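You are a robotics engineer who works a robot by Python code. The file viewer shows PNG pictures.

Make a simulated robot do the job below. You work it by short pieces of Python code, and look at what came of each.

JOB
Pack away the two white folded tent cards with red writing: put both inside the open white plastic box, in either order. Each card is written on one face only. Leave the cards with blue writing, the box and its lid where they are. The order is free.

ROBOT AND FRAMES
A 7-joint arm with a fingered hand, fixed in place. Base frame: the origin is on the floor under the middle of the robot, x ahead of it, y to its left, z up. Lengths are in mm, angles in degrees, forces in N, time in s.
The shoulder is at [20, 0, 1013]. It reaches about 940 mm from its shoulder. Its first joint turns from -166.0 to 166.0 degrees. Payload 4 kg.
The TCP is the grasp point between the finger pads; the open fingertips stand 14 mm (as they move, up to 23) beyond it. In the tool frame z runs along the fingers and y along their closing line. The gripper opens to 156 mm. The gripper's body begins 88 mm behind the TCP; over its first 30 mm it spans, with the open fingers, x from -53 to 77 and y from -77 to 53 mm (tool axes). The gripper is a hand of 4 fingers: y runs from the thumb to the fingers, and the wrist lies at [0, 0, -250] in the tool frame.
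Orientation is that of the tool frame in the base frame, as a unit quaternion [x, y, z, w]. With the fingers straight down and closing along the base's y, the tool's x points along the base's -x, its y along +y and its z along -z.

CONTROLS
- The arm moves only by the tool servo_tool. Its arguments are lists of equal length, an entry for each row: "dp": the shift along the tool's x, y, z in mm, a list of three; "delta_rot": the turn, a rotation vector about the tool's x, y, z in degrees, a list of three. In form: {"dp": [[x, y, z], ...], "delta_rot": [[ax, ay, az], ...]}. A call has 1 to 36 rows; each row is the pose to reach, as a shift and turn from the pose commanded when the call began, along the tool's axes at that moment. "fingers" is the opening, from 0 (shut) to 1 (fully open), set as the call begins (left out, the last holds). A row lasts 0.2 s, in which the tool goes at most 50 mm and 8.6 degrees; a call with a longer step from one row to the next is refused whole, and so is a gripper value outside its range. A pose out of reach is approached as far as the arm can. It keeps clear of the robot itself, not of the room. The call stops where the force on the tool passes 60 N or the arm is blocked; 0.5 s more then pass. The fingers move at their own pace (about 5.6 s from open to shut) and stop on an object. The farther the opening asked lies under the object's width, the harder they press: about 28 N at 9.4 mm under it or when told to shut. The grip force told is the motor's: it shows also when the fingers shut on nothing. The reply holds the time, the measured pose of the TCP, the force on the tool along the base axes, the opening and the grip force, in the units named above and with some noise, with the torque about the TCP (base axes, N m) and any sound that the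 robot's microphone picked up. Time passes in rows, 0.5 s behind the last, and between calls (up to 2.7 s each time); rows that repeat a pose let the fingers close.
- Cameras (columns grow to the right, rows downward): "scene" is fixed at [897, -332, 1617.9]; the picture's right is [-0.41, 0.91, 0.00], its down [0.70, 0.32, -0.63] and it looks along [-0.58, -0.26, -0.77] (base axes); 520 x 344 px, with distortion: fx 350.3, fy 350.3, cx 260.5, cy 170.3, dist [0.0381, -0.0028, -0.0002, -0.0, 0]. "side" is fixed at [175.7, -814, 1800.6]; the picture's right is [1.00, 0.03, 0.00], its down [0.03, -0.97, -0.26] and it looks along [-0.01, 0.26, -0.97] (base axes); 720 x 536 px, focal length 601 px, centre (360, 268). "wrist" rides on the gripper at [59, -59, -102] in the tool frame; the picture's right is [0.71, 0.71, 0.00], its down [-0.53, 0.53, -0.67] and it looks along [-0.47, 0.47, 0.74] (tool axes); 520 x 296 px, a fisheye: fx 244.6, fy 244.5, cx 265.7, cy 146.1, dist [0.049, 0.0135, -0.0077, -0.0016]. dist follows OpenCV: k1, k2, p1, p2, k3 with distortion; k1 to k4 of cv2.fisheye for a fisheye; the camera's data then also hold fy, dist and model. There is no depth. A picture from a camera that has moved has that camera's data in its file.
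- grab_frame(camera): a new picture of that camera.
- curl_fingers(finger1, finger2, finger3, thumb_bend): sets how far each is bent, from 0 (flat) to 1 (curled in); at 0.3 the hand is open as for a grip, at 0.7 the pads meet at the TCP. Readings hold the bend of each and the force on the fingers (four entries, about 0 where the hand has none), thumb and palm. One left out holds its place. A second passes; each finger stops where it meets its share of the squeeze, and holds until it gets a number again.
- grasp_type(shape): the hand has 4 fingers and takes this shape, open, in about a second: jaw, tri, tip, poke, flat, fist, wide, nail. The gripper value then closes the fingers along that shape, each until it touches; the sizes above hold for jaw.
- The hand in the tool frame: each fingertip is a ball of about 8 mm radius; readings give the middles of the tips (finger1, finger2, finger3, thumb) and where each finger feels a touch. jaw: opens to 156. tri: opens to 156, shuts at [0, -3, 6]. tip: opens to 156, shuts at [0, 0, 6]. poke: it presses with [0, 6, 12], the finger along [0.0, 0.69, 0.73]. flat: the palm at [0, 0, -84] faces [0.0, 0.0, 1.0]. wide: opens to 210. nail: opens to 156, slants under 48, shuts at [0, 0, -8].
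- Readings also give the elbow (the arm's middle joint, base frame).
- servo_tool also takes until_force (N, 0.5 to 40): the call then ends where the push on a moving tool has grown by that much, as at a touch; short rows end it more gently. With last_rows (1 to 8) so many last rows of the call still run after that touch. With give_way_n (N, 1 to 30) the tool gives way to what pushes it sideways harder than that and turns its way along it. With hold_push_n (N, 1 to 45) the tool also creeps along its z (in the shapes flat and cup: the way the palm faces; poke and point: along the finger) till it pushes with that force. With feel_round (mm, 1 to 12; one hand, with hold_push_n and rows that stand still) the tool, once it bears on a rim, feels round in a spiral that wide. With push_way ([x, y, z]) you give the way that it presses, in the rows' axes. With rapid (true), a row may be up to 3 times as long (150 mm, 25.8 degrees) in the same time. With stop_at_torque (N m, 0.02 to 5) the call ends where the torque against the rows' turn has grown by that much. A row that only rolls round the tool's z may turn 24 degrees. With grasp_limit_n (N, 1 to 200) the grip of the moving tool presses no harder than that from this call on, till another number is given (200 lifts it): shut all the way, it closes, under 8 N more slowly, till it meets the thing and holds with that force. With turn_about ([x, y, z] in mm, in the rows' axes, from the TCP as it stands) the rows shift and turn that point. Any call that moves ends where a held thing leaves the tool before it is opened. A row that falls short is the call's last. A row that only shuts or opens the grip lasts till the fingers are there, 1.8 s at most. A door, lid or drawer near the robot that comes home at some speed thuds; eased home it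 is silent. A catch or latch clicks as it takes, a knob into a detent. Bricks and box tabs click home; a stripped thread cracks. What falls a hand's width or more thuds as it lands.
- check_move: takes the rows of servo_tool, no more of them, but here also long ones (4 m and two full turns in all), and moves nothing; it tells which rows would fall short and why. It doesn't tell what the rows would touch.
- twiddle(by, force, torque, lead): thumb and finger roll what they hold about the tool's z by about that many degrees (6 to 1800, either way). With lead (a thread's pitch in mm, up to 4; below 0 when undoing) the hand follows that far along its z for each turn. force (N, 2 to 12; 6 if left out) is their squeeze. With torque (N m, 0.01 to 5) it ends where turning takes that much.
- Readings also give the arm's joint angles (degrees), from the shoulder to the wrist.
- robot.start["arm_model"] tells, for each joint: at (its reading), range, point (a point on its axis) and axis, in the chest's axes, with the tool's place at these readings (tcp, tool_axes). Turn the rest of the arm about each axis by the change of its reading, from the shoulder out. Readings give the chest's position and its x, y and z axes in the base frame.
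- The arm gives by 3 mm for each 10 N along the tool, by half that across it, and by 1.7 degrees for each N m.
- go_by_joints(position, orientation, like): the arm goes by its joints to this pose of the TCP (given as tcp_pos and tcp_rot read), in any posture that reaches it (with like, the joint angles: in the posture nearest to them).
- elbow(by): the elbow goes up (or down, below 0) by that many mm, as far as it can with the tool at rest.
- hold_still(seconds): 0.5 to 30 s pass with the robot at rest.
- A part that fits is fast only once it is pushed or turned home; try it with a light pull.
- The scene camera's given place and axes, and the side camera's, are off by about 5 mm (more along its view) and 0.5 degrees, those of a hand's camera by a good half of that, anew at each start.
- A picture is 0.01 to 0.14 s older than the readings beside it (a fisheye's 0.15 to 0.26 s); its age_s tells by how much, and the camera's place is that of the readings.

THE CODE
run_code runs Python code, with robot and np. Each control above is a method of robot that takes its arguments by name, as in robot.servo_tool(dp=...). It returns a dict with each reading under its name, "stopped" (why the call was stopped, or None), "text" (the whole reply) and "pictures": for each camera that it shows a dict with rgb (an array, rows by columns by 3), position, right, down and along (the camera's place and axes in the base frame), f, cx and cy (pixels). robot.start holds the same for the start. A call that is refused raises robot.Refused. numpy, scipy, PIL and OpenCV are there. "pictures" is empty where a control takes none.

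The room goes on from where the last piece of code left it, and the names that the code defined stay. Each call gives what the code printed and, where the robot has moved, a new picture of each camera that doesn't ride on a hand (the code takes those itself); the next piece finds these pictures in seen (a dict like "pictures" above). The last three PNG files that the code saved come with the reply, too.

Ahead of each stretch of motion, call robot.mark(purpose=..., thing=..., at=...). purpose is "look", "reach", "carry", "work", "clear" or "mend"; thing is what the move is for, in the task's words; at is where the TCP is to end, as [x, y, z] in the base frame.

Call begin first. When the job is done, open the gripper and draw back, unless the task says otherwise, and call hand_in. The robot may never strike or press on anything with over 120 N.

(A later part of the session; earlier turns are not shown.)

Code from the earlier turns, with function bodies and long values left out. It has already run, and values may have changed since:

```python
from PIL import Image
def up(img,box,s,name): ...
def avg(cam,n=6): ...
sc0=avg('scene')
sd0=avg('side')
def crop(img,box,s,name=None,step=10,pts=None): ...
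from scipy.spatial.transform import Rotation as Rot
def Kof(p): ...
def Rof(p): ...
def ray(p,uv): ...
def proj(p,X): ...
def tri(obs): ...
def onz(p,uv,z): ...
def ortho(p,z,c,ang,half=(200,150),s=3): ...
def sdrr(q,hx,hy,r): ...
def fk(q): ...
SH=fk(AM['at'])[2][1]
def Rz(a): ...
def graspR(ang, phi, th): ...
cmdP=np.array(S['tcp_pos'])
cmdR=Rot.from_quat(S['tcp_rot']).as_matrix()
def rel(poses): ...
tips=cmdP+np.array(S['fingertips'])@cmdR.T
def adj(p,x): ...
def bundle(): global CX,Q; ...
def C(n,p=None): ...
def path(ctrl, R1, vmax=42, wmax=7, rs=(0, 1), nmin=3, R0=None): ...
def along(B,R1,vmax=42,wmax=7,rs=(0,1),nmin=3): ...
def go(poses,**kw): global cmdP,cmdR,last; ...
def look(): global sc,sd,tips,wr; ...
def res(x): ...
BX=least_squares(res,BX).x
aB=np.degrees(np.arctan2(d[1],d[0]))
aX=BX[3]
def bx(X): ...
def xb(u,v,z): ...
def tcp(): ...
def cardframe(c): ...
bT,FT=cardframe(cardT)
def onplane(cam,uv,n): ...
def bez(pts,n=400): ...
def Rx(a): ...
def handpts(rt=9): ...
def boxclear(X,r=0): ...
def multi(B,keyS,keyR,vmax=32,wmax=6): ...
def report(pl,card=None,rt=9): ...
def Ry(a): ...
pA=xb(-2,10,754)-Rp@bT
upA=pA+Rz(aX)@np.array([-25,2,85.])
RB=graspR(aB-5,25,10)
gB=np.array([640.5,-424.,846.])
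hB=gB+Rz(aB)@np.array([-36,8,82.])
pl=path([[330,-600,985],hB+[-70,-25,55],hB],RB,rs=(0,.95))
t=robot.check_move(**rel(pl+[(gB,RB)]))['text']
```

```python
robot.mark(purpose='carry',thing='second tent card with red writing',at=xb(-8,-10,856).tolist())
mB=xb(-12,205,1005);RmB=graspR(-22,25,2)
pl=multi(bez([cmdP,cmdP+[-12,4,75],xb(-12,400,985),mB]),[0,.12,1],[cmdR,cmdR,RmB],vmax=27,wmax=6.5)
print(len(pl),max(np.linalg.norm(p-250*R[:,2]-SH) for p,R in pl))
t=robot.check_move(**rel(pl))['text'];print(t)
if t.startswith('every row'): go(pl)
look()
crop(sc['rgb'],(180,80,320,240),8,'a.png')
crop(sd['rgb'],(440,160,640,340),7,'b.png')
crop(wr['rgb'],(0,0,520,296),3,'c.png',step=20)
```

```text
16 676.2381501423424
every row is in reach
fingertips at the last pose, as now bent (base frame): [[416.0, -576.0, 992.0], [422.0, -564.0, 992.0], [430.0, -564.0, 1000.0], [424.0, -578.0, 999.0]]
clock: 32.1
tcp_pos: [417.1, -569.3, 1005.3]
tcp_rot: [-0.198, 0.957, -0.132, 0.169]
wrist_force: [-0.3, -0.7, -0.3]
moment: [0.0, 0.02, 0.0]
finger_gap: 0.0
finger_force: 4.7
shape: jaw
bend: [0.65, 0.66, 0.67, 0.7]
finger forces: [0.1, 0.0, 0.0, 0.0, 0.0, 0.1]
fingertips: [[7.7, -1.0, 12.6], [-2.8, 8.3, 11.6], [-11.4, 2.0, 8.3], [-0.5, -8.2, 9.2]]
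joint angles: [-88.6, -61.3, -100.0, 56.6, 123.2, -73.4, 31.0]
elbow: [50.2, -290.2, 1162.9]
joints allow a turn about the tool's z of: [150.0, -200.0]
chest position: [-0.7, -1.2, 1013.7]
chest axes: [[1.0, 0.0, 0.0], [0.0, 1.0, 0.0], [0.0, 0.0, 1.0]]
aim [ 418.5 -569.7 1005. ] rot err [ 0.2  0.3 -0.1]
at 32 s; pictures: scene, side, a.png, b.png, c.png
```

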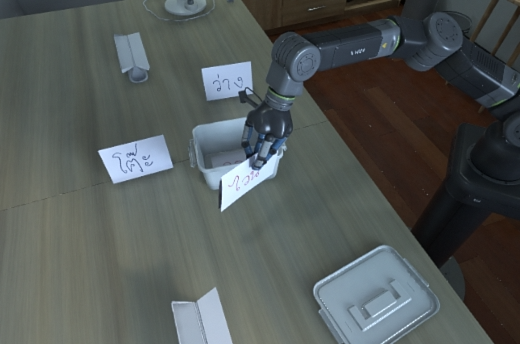

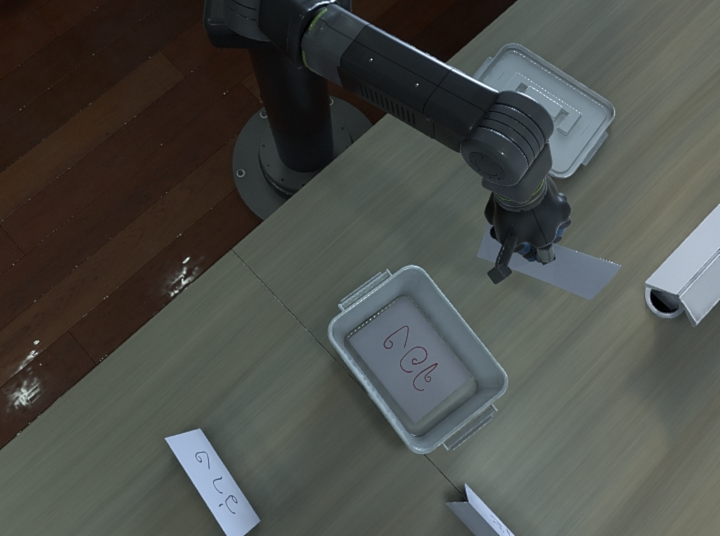

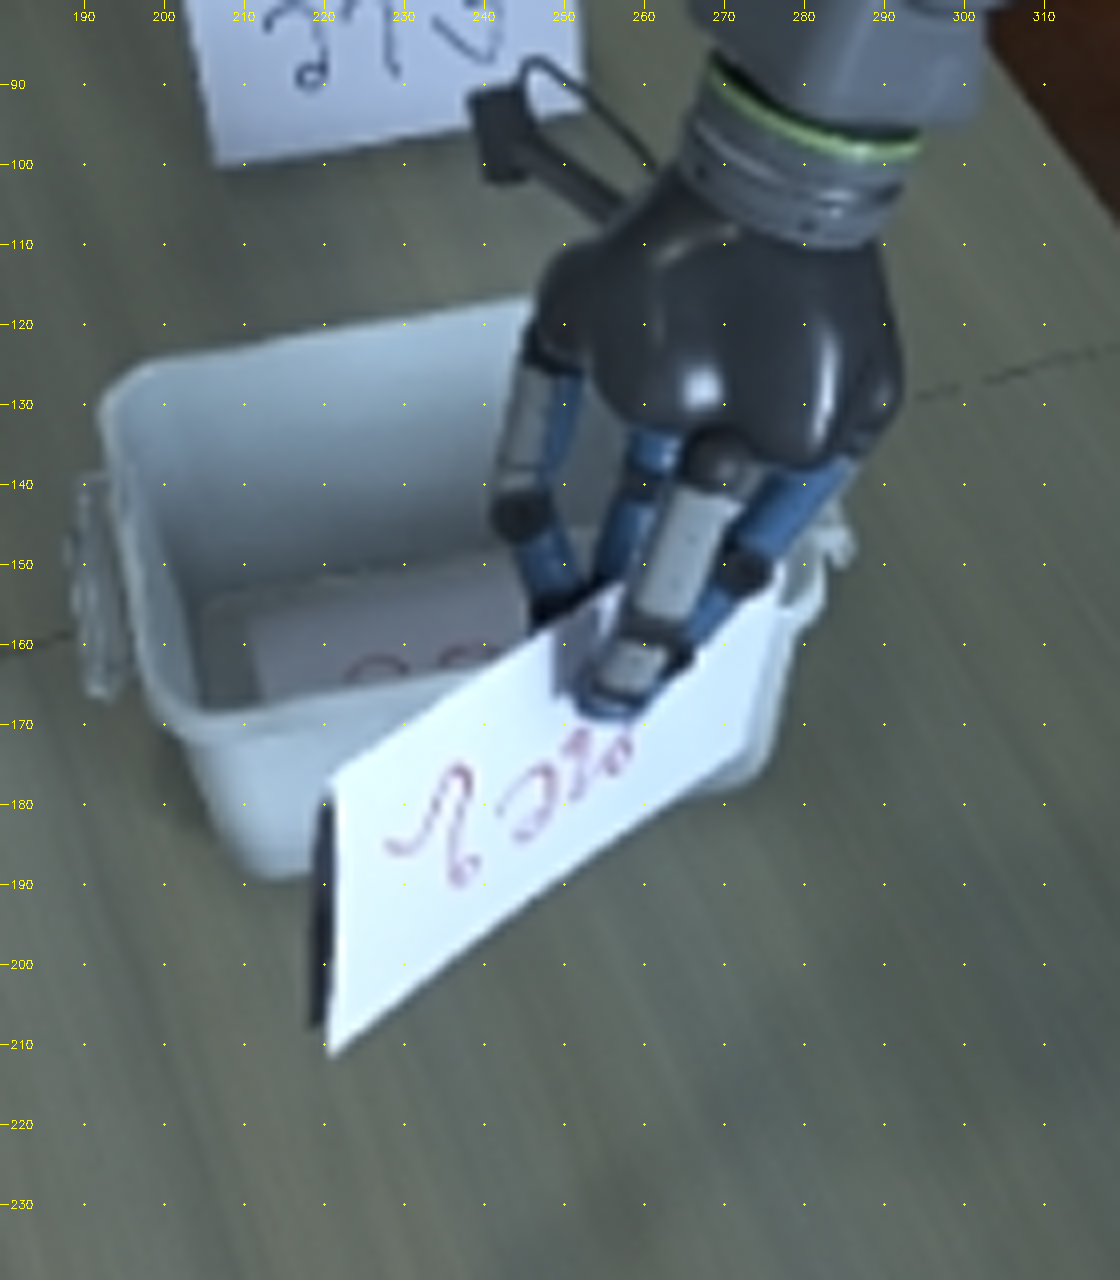

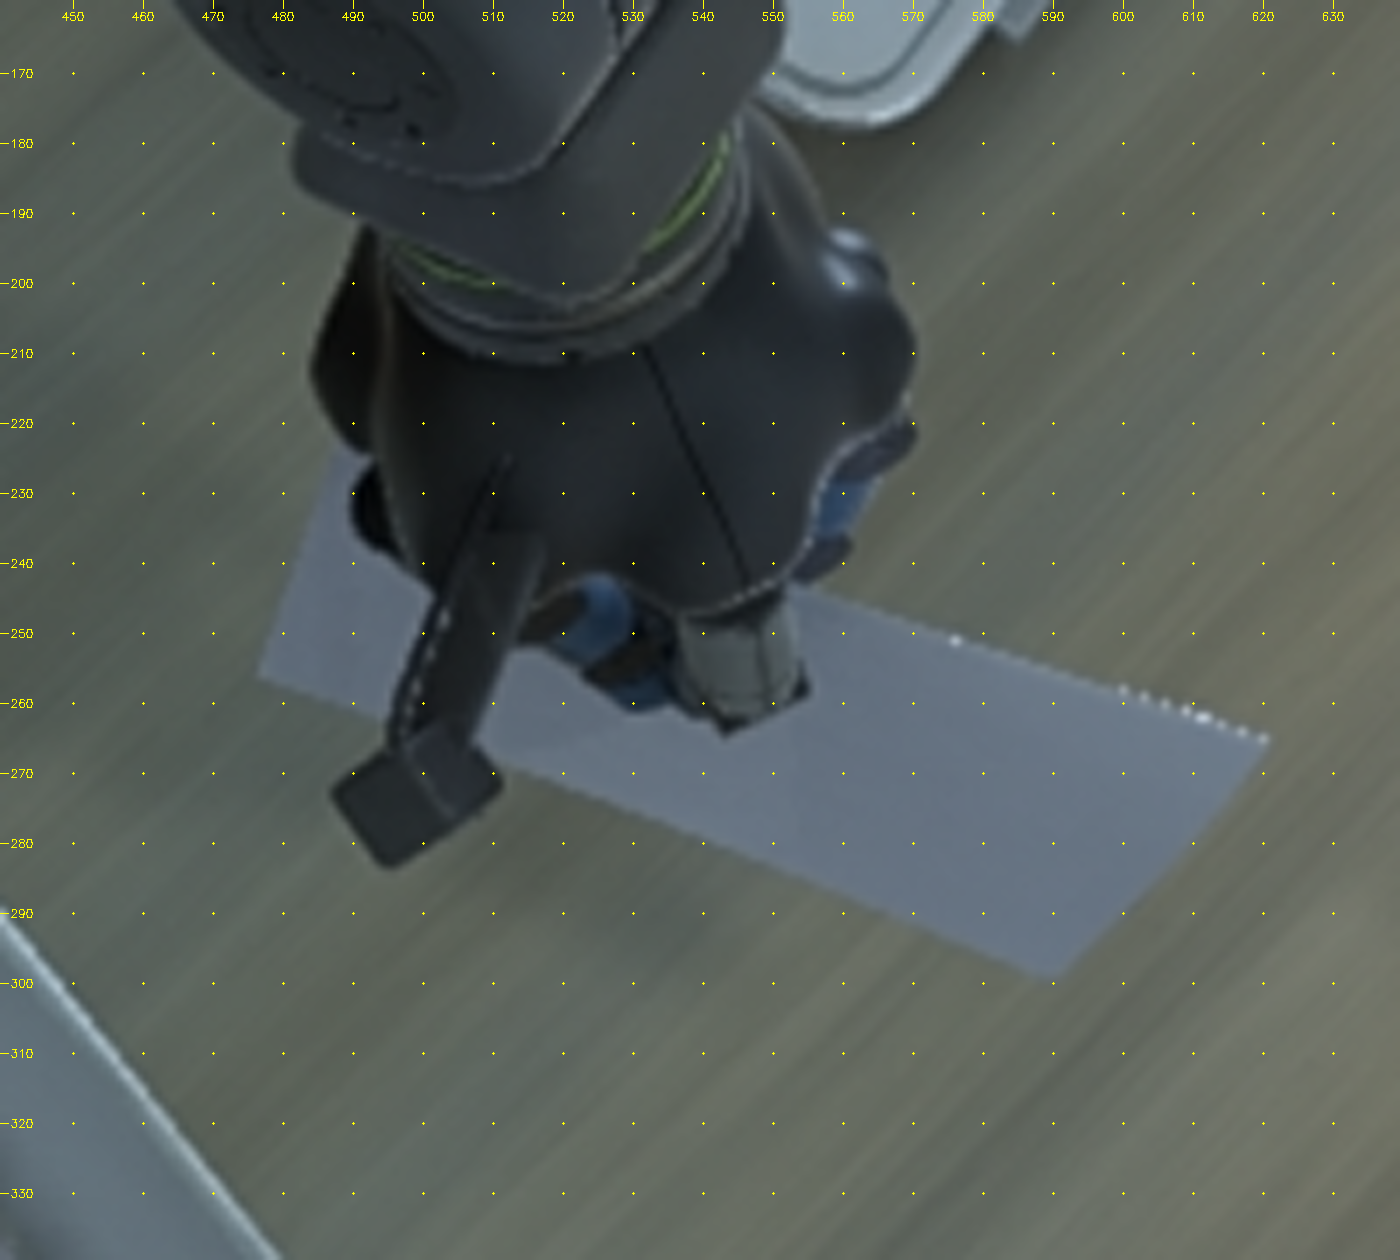

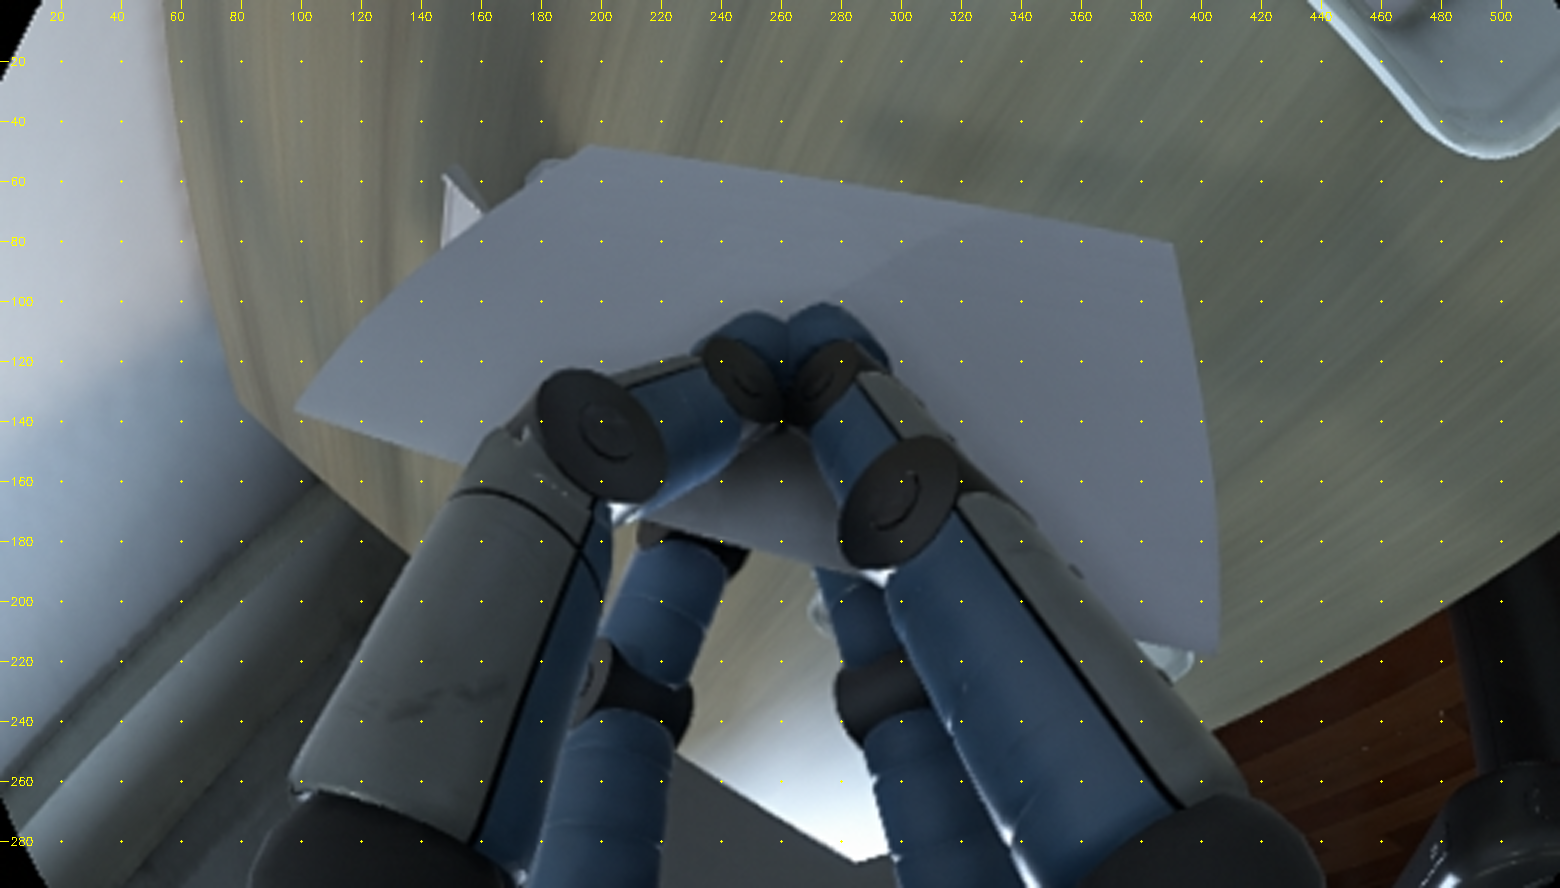

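```python
W=C('wrist',wr);Sc=C('scene');Sd=C('side')
H={'t1':[(Sd,(488.3,223)),(W,(405.5,218))],'t2':[(Sd,(621,265)),(W,(97.5,136)),(Sc,(220.7,176.5))],
'b1':[(Sd,(476.3,256.3)),(W,(390.5,80.5)),(Sc,(272,173.8))],'b2':[(Sd,(590,300)),(W,(196,47.5)),(Sc,(218,208))]}
p,R=tcp();cardT={}
for k,o in H.items():
    X,e=tri(o);cardT[k]=R.T@(X-p);print(k,X,e,cardT[k])
print(cardT['t2']+cardT['b1']-cardT['b2'])
cardT['t1']=cardT['t2']+cardT['b1']-cardT['b2']
bT,FT=cardframe(cardT);print(Rot.from_matrix(R@FT).as_euler('ZYX',degrees=True),FT.T@-bT,np.linalg.norm(cardT['b1']-cardT['b2']),np.linalg.norm(cardT['t2']-cardT['b2']))
im=ortho(C('side',sd),756,BX[:2],BX[3],(160,120),4)
Image.fromarray(np.clip((im.astype(float)-50)*2.5,0,255).astype(np.uint8)).save('a.png')
```

```text
t1 [ 346.5 -544.9 1031.7] [0.4, 0.4] [ 43.5  36.8 -55. ]
t2 [ 514.9 -602.3 1042.2] [0.8, 0.7, 0.6] [-80.5 -73.7   9.3]
b1 [ 355.8 -551.1  895.5] [1.2, 1.6, 0.5] [75.  71.7 73.3]
b2 [ 519.3 -621.7  915.7] [0.9, 0.6, 0.3] [-41.9 -52.  129.5]
[ 36.4  50.  -46.8]
[-23.4  -6.5  -7.2] [-14.2  -5.2 102.1] 179.29667596105182 128.03913586879943
at 32 s; pictures: a.png
```

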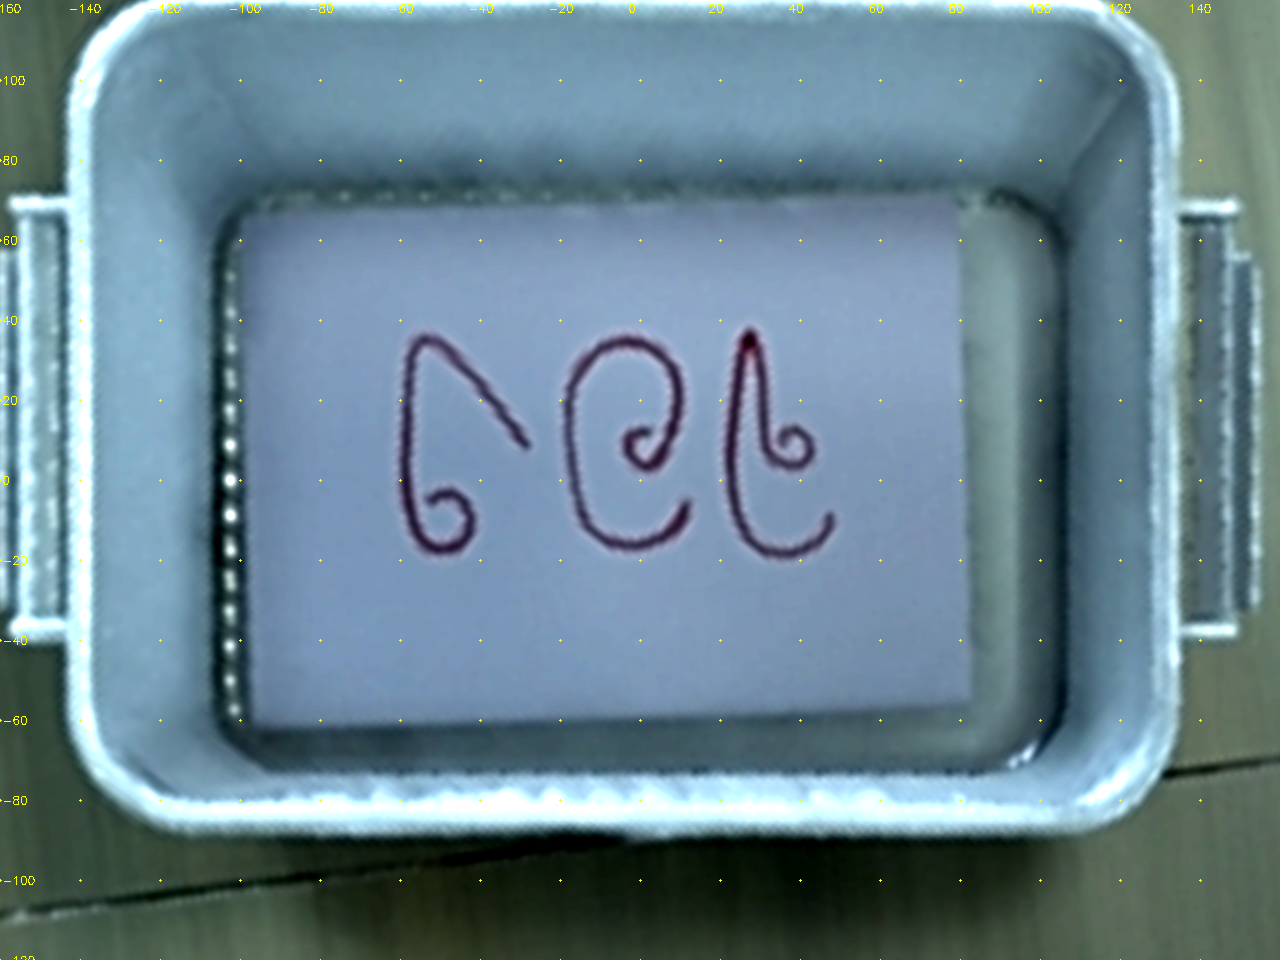

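```python
Rup=Rz(aX-2)@Ry(-3)@FT.T;Rp=Rz(aX-2)@Rx(15)@Ry(-2.5)@FT.T
pB=xb(0,44,761)-Rp@bT;print(bx(pB))
B=bez([cmdP,xb(-16,110,1022),xb(-20,22,1035),xb(-20,18,975),pB])
pl=multi(B,[0,.48,.56,1],[cmdR,Rup,Rup,Rp],vmax=25)
report(pl,cardT);report(pl[-1:],rt=32)
print(robot.check_move(**rel(pl))['text'])
print([bx(pB+Rp@c) for c in cardT.values()])
```

```text
[-19.7  13.4 857.6]
[ -12.3  197.1 1006.4] wrist 643 hand 148 card 73 low 896
[ -13.   181.4 1009.1] wrist 645 hand 141 card 63 low 899
[ -14.   157.7 1012.7] wrist 649 hand 133 card 51 low 903
[ -15.   133.9 1015.5] wrist 654 hand 127 card 41 low 907
[ -16.1  110.  1016.6] wrist 659 hand 124 card 36 low 908
[ -17.1   86.2 1015. ] wrist 664 hand 122 card 34 low 908
[ -18.1   63.1 1008.7] wrist 668 hand 118 card 35 low 903
[-18.9  43.5 995.3] wrist 669 hand 110 card 33 low 889
[-19.4  30.1 975.5] wrist 669 hand 97 card 27 low 870
[-19.7  22.4 952.9] wrist 669 hand 83 card 25 low 848
[-19.8  18.2 929.3] wrist 669 hand 69 card 22 low 825
[-19.8  15.8 905.4] wrist 669 hand 59 card 20 low 802
[-19.8  14.6 886.3] wrist 670 hand 51 card 18 low 784
[-19.7  14.  871.9] wrist 671 hand 44 card 16 low 771
[-19.7  13.6 862.4] wrist 672 hand 33 card 15 low 762
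[-19.7  13.4 857.6] wrist 672 hand 27 card 15 low 757
[-19.7  13.4 857.6] wrist 672 hand 27
every row is in reach
fingertips at the last pose, as now bent (base frame): [[261.0, -682.0, 842.0], [272.0, -675.0, 848.0], [276.0, -682.0, 855.0], [265.0, -690.0, 849.0]]
[array([-93.7,  15.1, 880.9]), array([ 85.3,   6.9, 888.4]), array([-89.5,  48.1, 757.2]), array([ 89.5,  39.9, 764.8])]
at 32 s; pictures: scene, side
```

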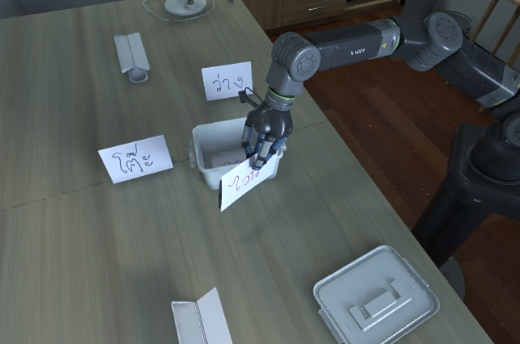

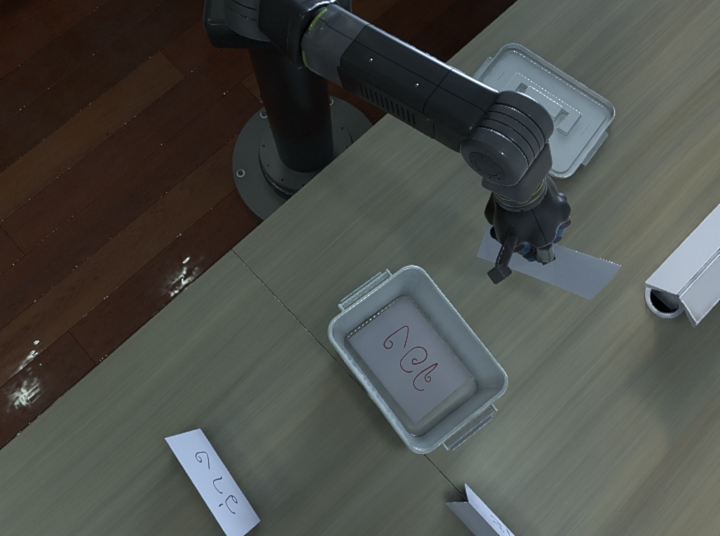

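```python
Rp=Rz(aX-2)@Rx(17)@Ry(-2.5)@FT.T
pB=xb(2,47,759)-Rp@bT
B=bez([cmdP,xb(-16,110,1022),xb(-19,22,1035),xb(-19,18,975),pB])
pl=multi(B,[0,.48,.56,1],[cmdR,Rup,Rup,Rp],vmax=25);report(pl[-1:],cardT,rt=32)
robot.mark(purpose='carry',thing='second tent card with red writing',at=pB.tolist())
go(pl)
look();p,R=tcp();cw=[p+R@c for c in cardT.values()]
crop(sc['rgb'],(170,70,310,210),8,'a.png',pts=proj(C('scene'),cw))
crop(sd['rgb'],(310,250,530,470),6,'b.png',pts=proj(C('side'),cw))
crop(wr['rgb'],(0,0,520,296),3,'c.png',step=20,pts=proj(C('wrist',wr),cw))
```

```text
[-17.8  13.  854.4] wrist 677 hand 21 card 14 low 755
clock: 35.9
tcp_pos: [262.2, -683.8, 854.2]
tcp_rot: [0.096, 0.96, -0.01, 0.265]
wrist_force: [0.7, -0.2, 1.2]
moment: [-0.02, 0.0, 0.01]
finger_gap: 0.0
finger_force: 5.3
shape: jaw
bend: [0.65, 0.66, 0.67, 0.7]
finger forces: [0.0, 0.0, 0.0, 0.0, 0.1, 0.1]
fingertips: [[7.2, -0.5, 12.0], [-2.8, 8.3, 11.6], [-12.4, 1.6, 8.0], [-0.5, -8.2, 9.2]]
joint angles: [-80.9, -80.9, -101.6, 36.7, 130.6, -73.6, 34.5]
elbow: [7.0, -325.3, 1058.9]
joints allow a turn about the tool's z of: [140.0, -200.0]
chest position: [-0.7, -1.2, 1013.7]
chest axes: [[1.0, 0.0, 0.0], [0.0, 1.0, 0.0], [0.0, 0.0, 1.0]]
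aim [ 263.5 -683.2  854.4] rot err [ 0.1 -0.2  0.1]
at 36 s; pictures: scene, side, a.png, b.png, c.png
```

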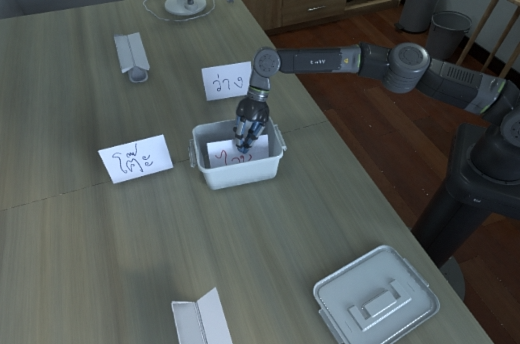

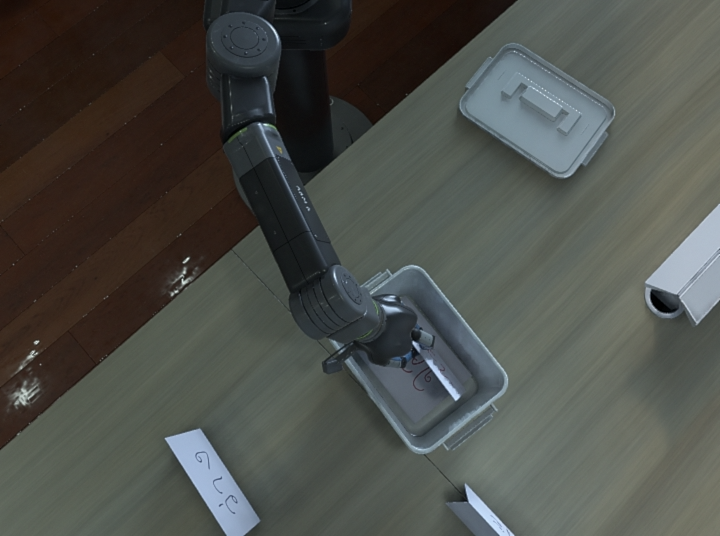

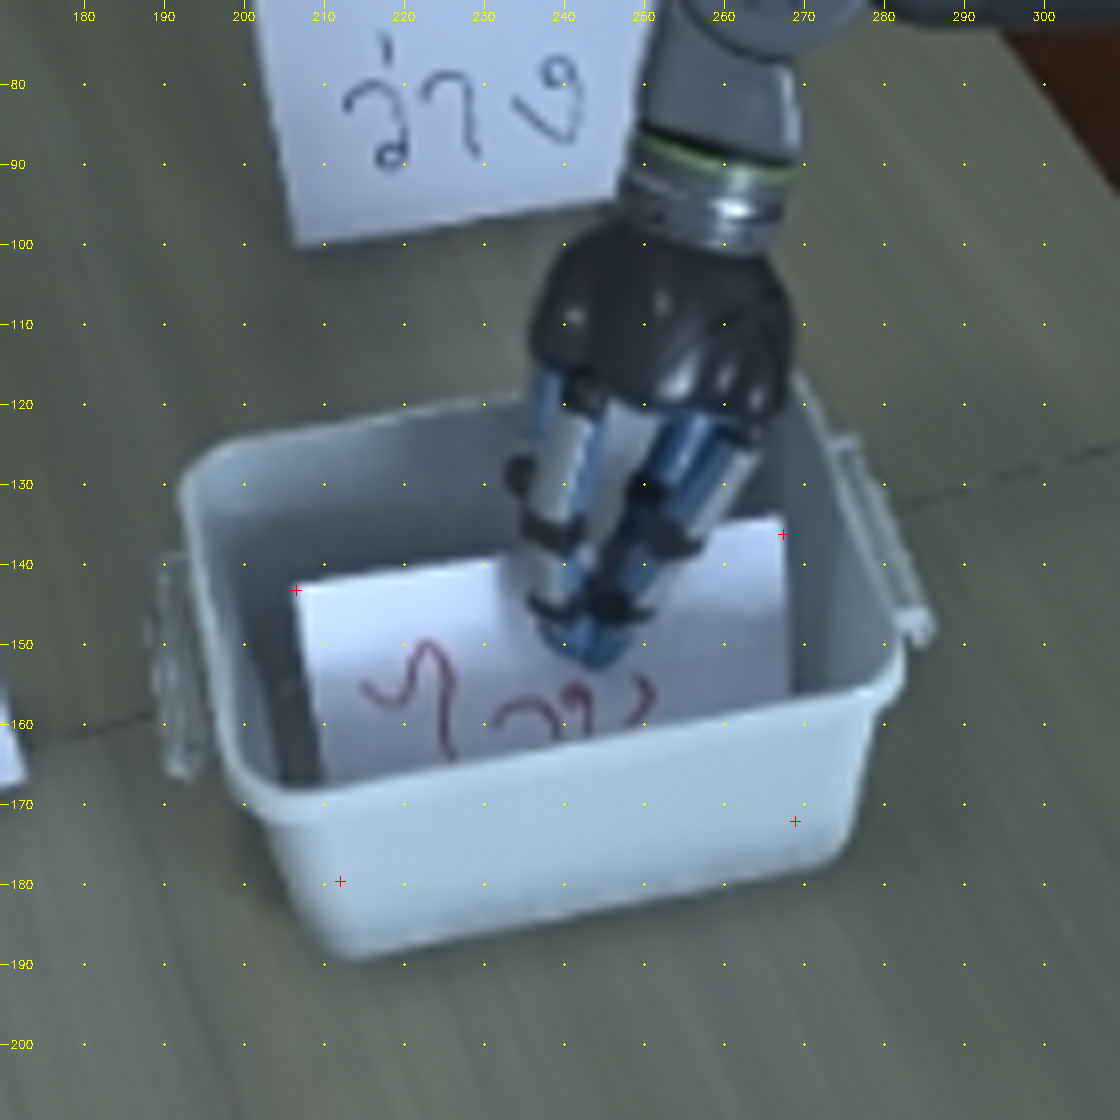

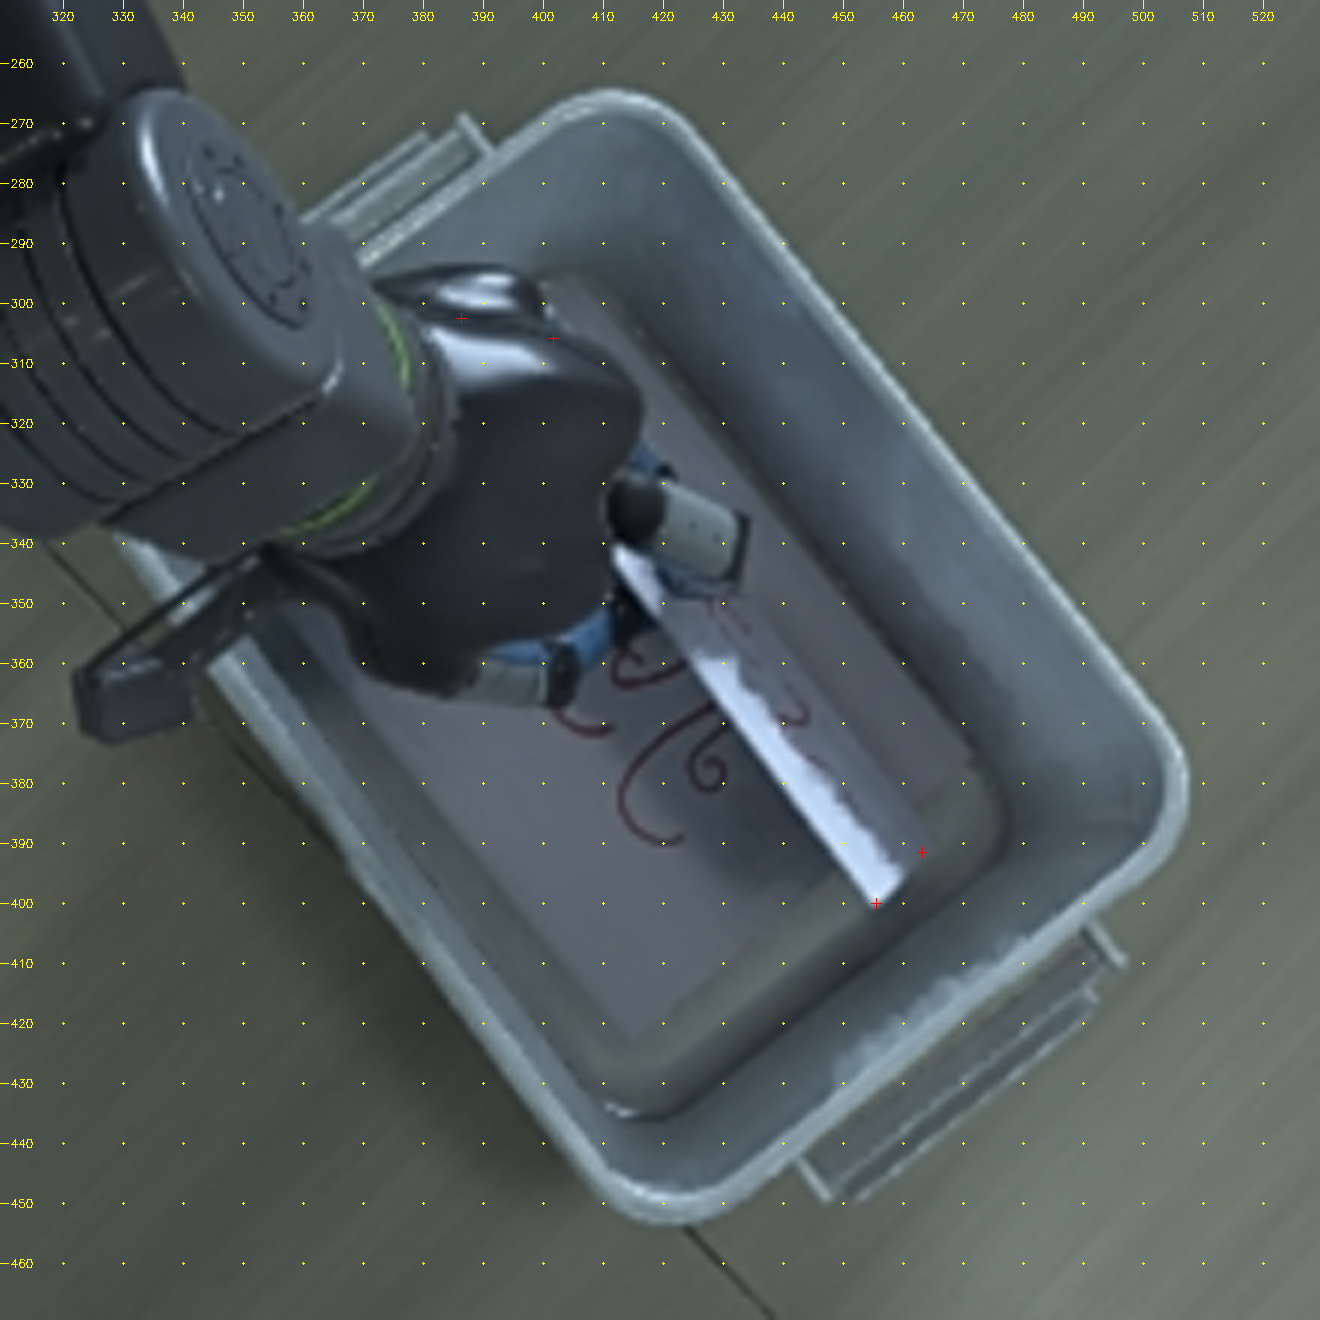

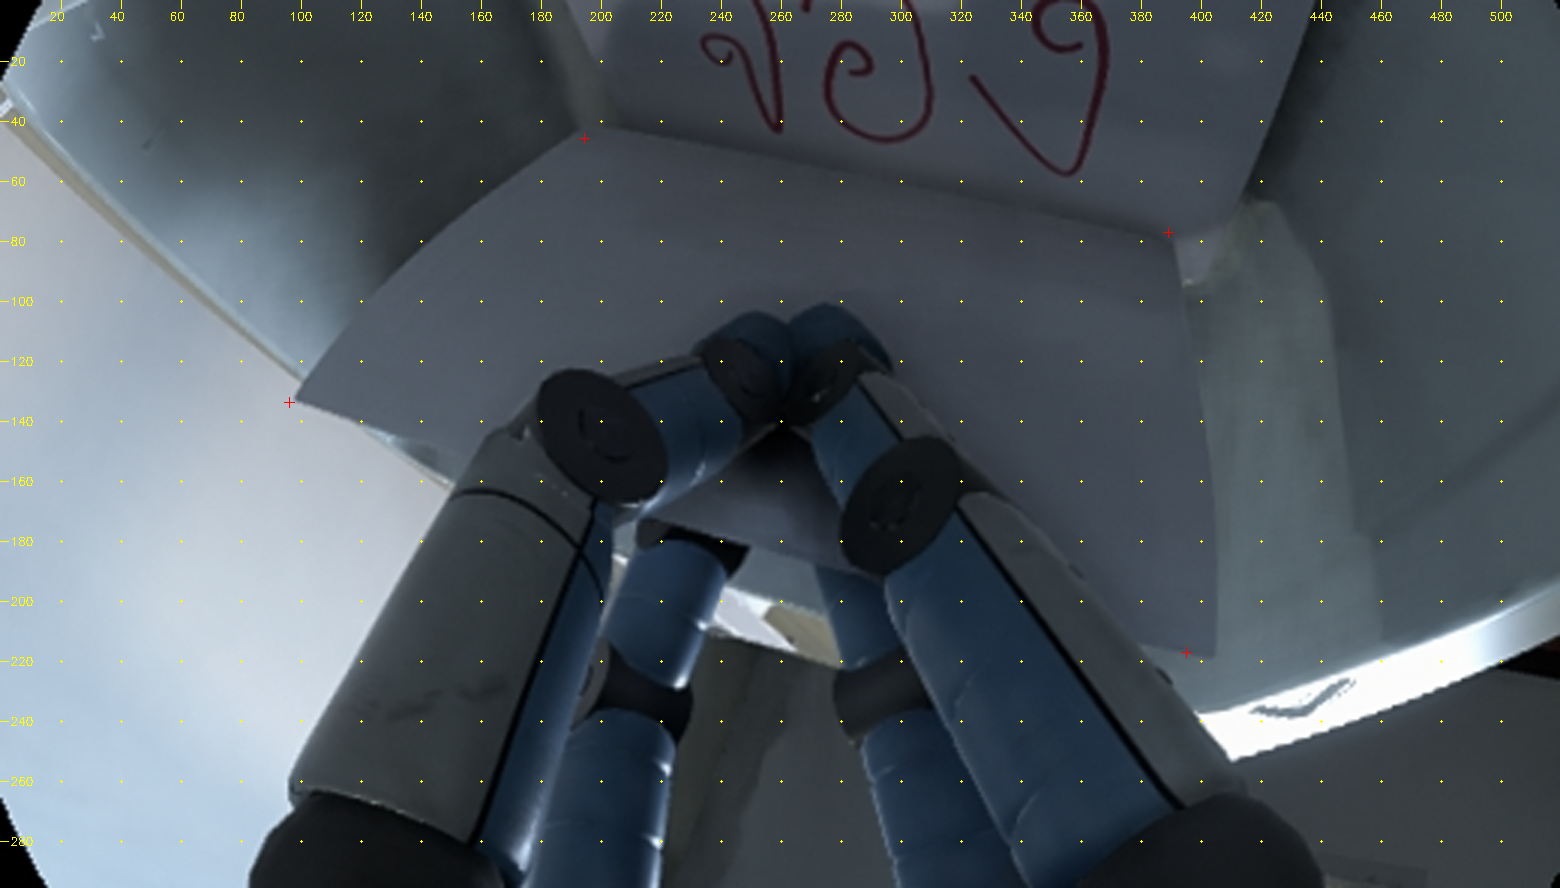

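```python
end=np.array([150,-545,1040.]);Re=graspR(-56,10,0)
robot.mark(purpose='clear',thing='second tent card with red writing',at=end.tolist())
go([(cmdP,cmdR)],fingers=0.28)
pl=multi(bez([cmdP,xb(-30,0,940),xb(-70,0,1020),end]),[0,.1,1],[cmdR,cmdR,Re],vmax=27)
for i,x in enumerate(pl[:6]): report([x],rt=30+15*(0.2*(i+1)+.4))
go(pl,fingers=1.0)
look()
crop(sc['rgb'],(170,70,310,210),8,'a.png')
crop(sd['rgb'],(310,250,530,470),6,'b.png')
d1=np.abs(sd['rgb'].astype(float)-sd0['rgb']);d2=np.abs(sc['rgb'].astype(float)-sc0['rgb'])
D=np.zeros((536,1240,3));D[:,:720]=d1;D[:344,720:]=d2
Image.fromarray(np.clip(D*3,0,255).astype(np.uint8)).save('c.png')
```

```text
clock: 37.1
tcp_pos: [262.3, -683.7, 854.0]
tcp_rot: [0.096, 0.96, -0.01, 0.263]
wrist_force: [-0.5, 0.3, -0.4]
mean force: [-0.01, 0.18, -0.01]
moment: [-0.01, -0.01, 0.0]
finger_gap: 43.8
finger_force: 0.0
shape: jaw
bend: [0.59, 0.58, 0.59, 0.58]
finger forces: [0.0, 0.0, 0.1, 0.0, 0.0, 0.0]
fingertips: [[29.9, -0.2, 5.2], [-0.3, 30.2, 7.4], [-30.8, 0.0, 7.4], [0.7, -30.1, 5.9]]
joint angles: [-80.9, -80.9, -101.6, 36.7, 130.6, -73.6, 34.5]
elbow: [7.0, -325.3, 1058.9]
joints allow a turn about the tool's z of: [140.0, -200.0]
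chest position: [-0.7, -1.2, 1013.7]
chest axes: [[1.0, 0.0, 0.0], [0.0, 1.0, 0.0], [0.0, 0.0, 1.0]]
aim [ 263.5 -683.2  854.4] rot err [0.1 0.  0.1]
[-19.1  11.8 862.7] wrist 677 hand 29
[-22.2   9.6 879.3] wrist 677 hand 27
[-28.7   6.8 903.8] wrist 677 hand 33
[-37.5   4.7 927.7] wrist 675 hand 46
[-49.2   3.4 950.3] wrist 672 hand 52
[-63.8   2.7 971.2] wrist 666 hand 64
clock: 40.4
tcp_pos: [151.2, -544.9, 1038.0]
tcp_rot: [0.095, 0.992, -0.065, 0.056]
wrist_force: [-0.2, -0.2, 0.0]
moment: [-0.01, 0.01, -0.02]
finger_gap: 153.2
finger_force: 0.1
shape: jaw
bend: [0.3, 0.3, 0.3, 0.31]
finger forces: [0.0, 0.0, 0.1, 0.1, 0.0, 0.0]
fingertips: [[86.7, 0.1, 6.0], [-0.1, 86.8, 5.9], [-86.3, -0.1, 5.8], [0.3, -85.7, 5.8]]
joint angles: [-54.6, -46.8, -96.5, 76.9, 132.5, -84.5, 51.6]
elbow: [-87.2, -217.3, 1232.9]
joints allow a turn about the tool's z of: [130.0, -230.0]
chest position: [-0.7, -1.2, 1013.7]
chest axes: [[1.0, 0.0, 0.0], [0.0, 1.0, 0.0], [0.0, 0.0, 1.0]]
aim [ 150. -545. 1040.] rot err [ 0.2 -0.1  0.1]
at 40 s; pictures: scene, side, a.png, b.png, c.png
```

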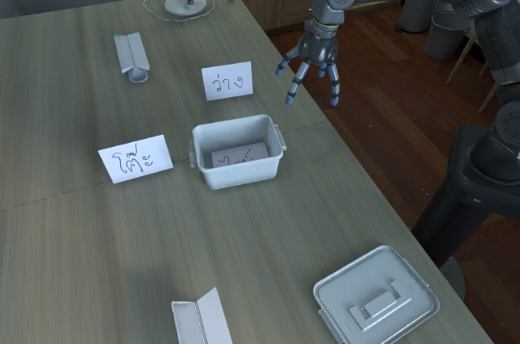

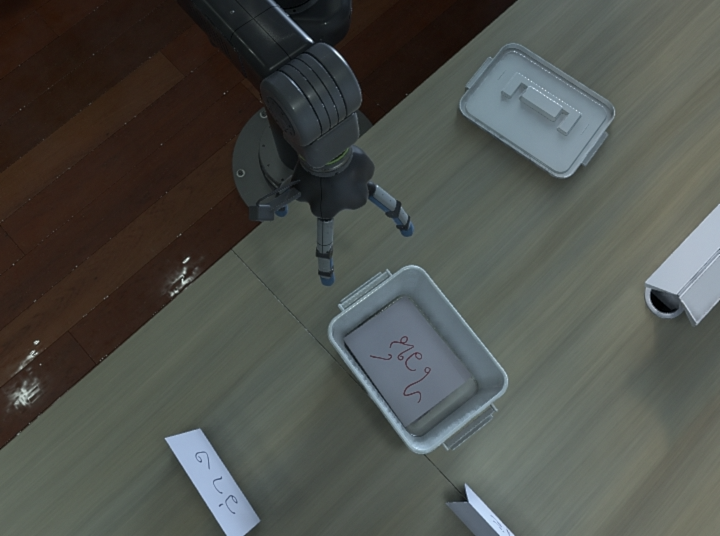

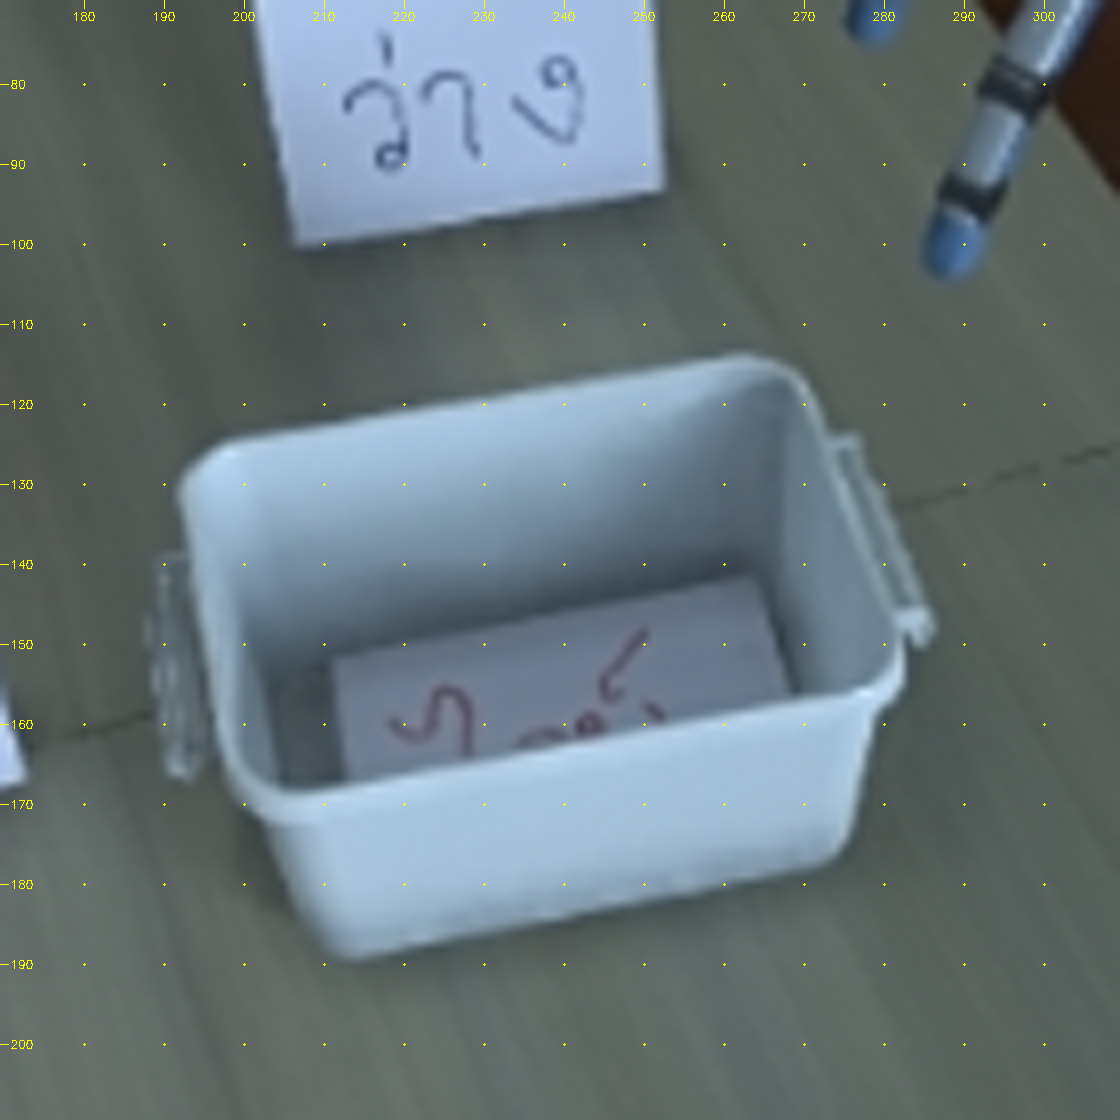

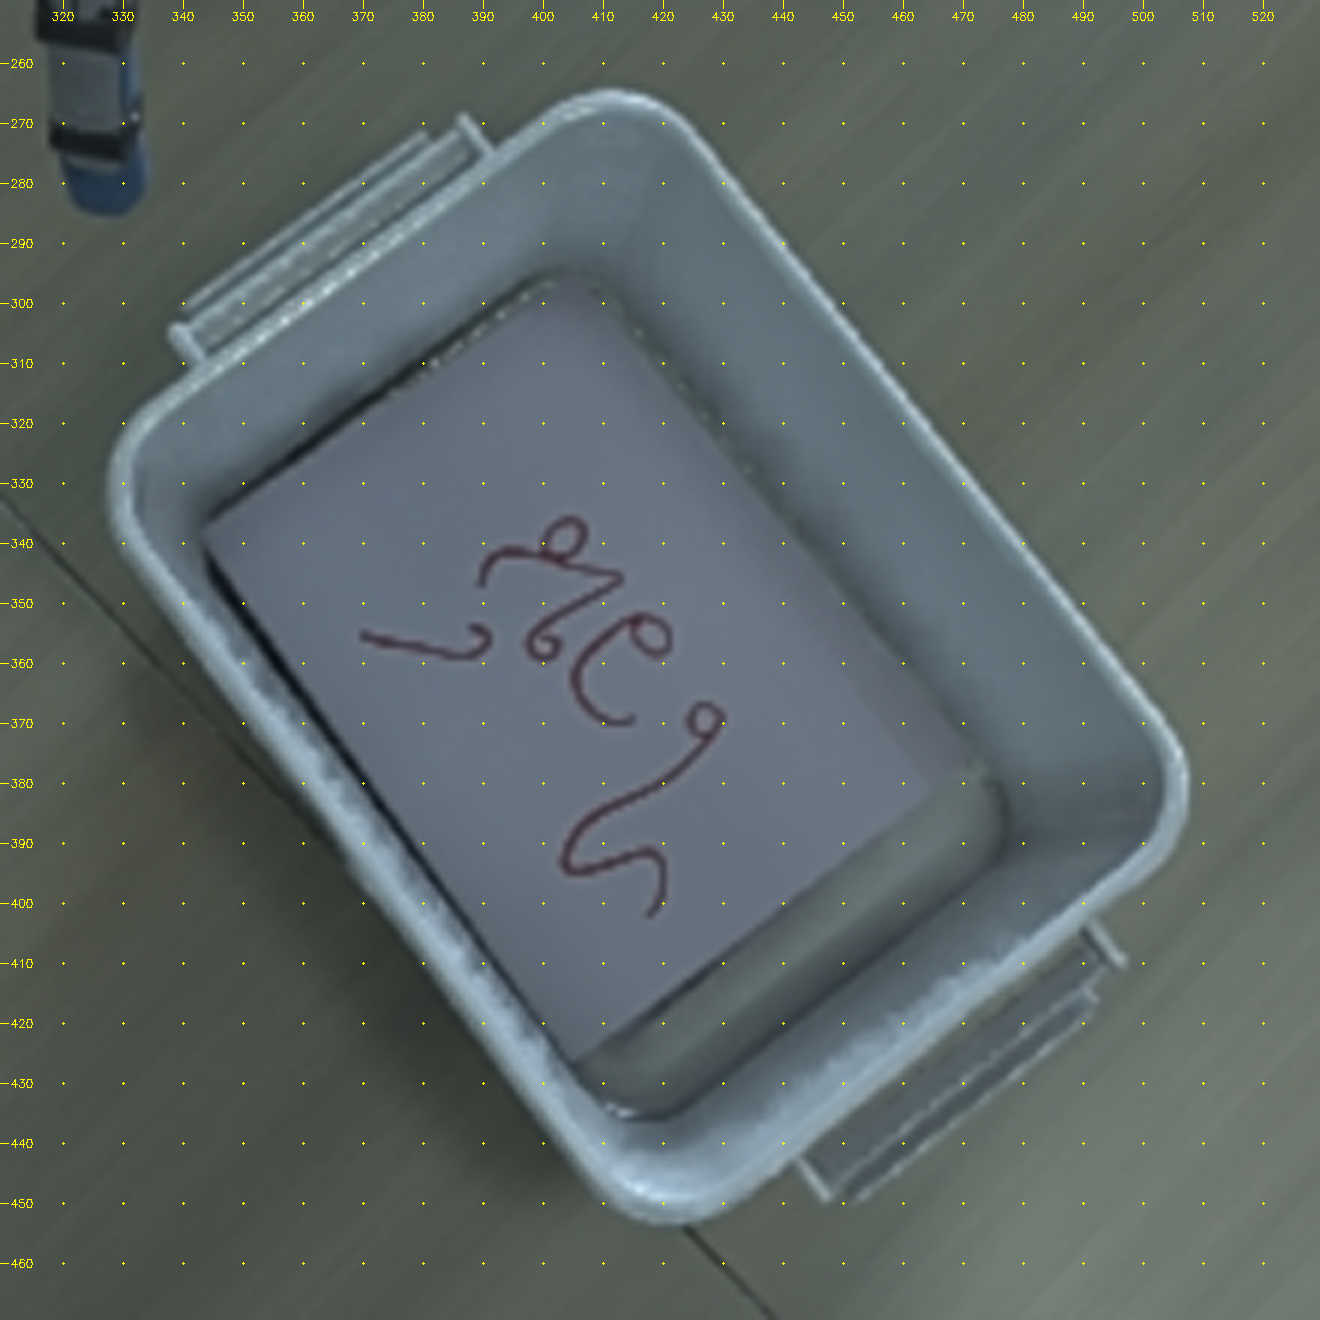

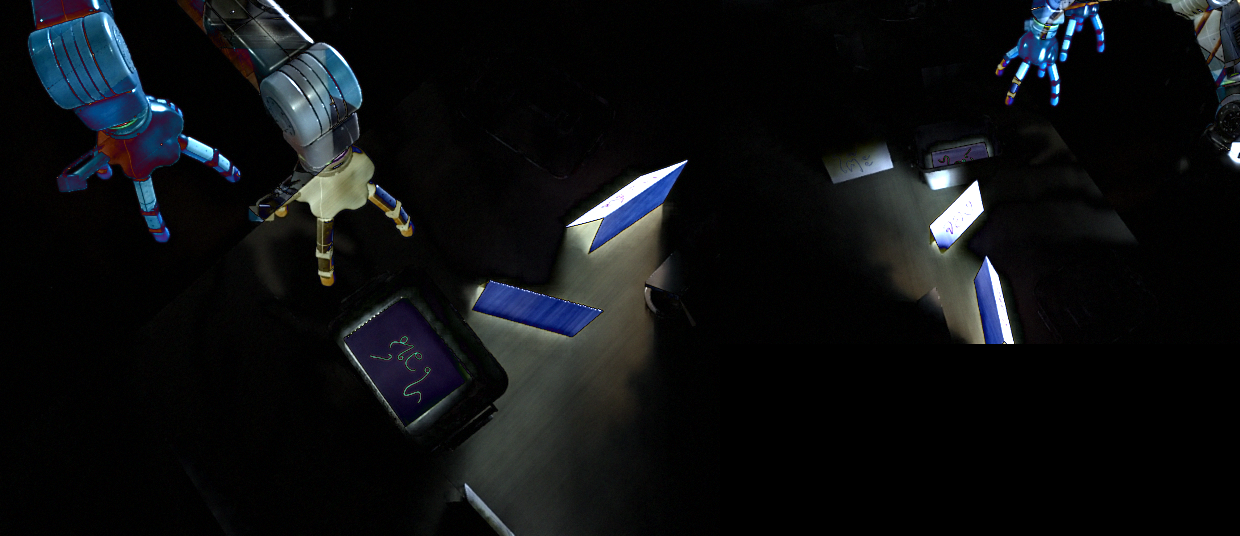

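Request:
hand_in()

```text
Handed in.
```

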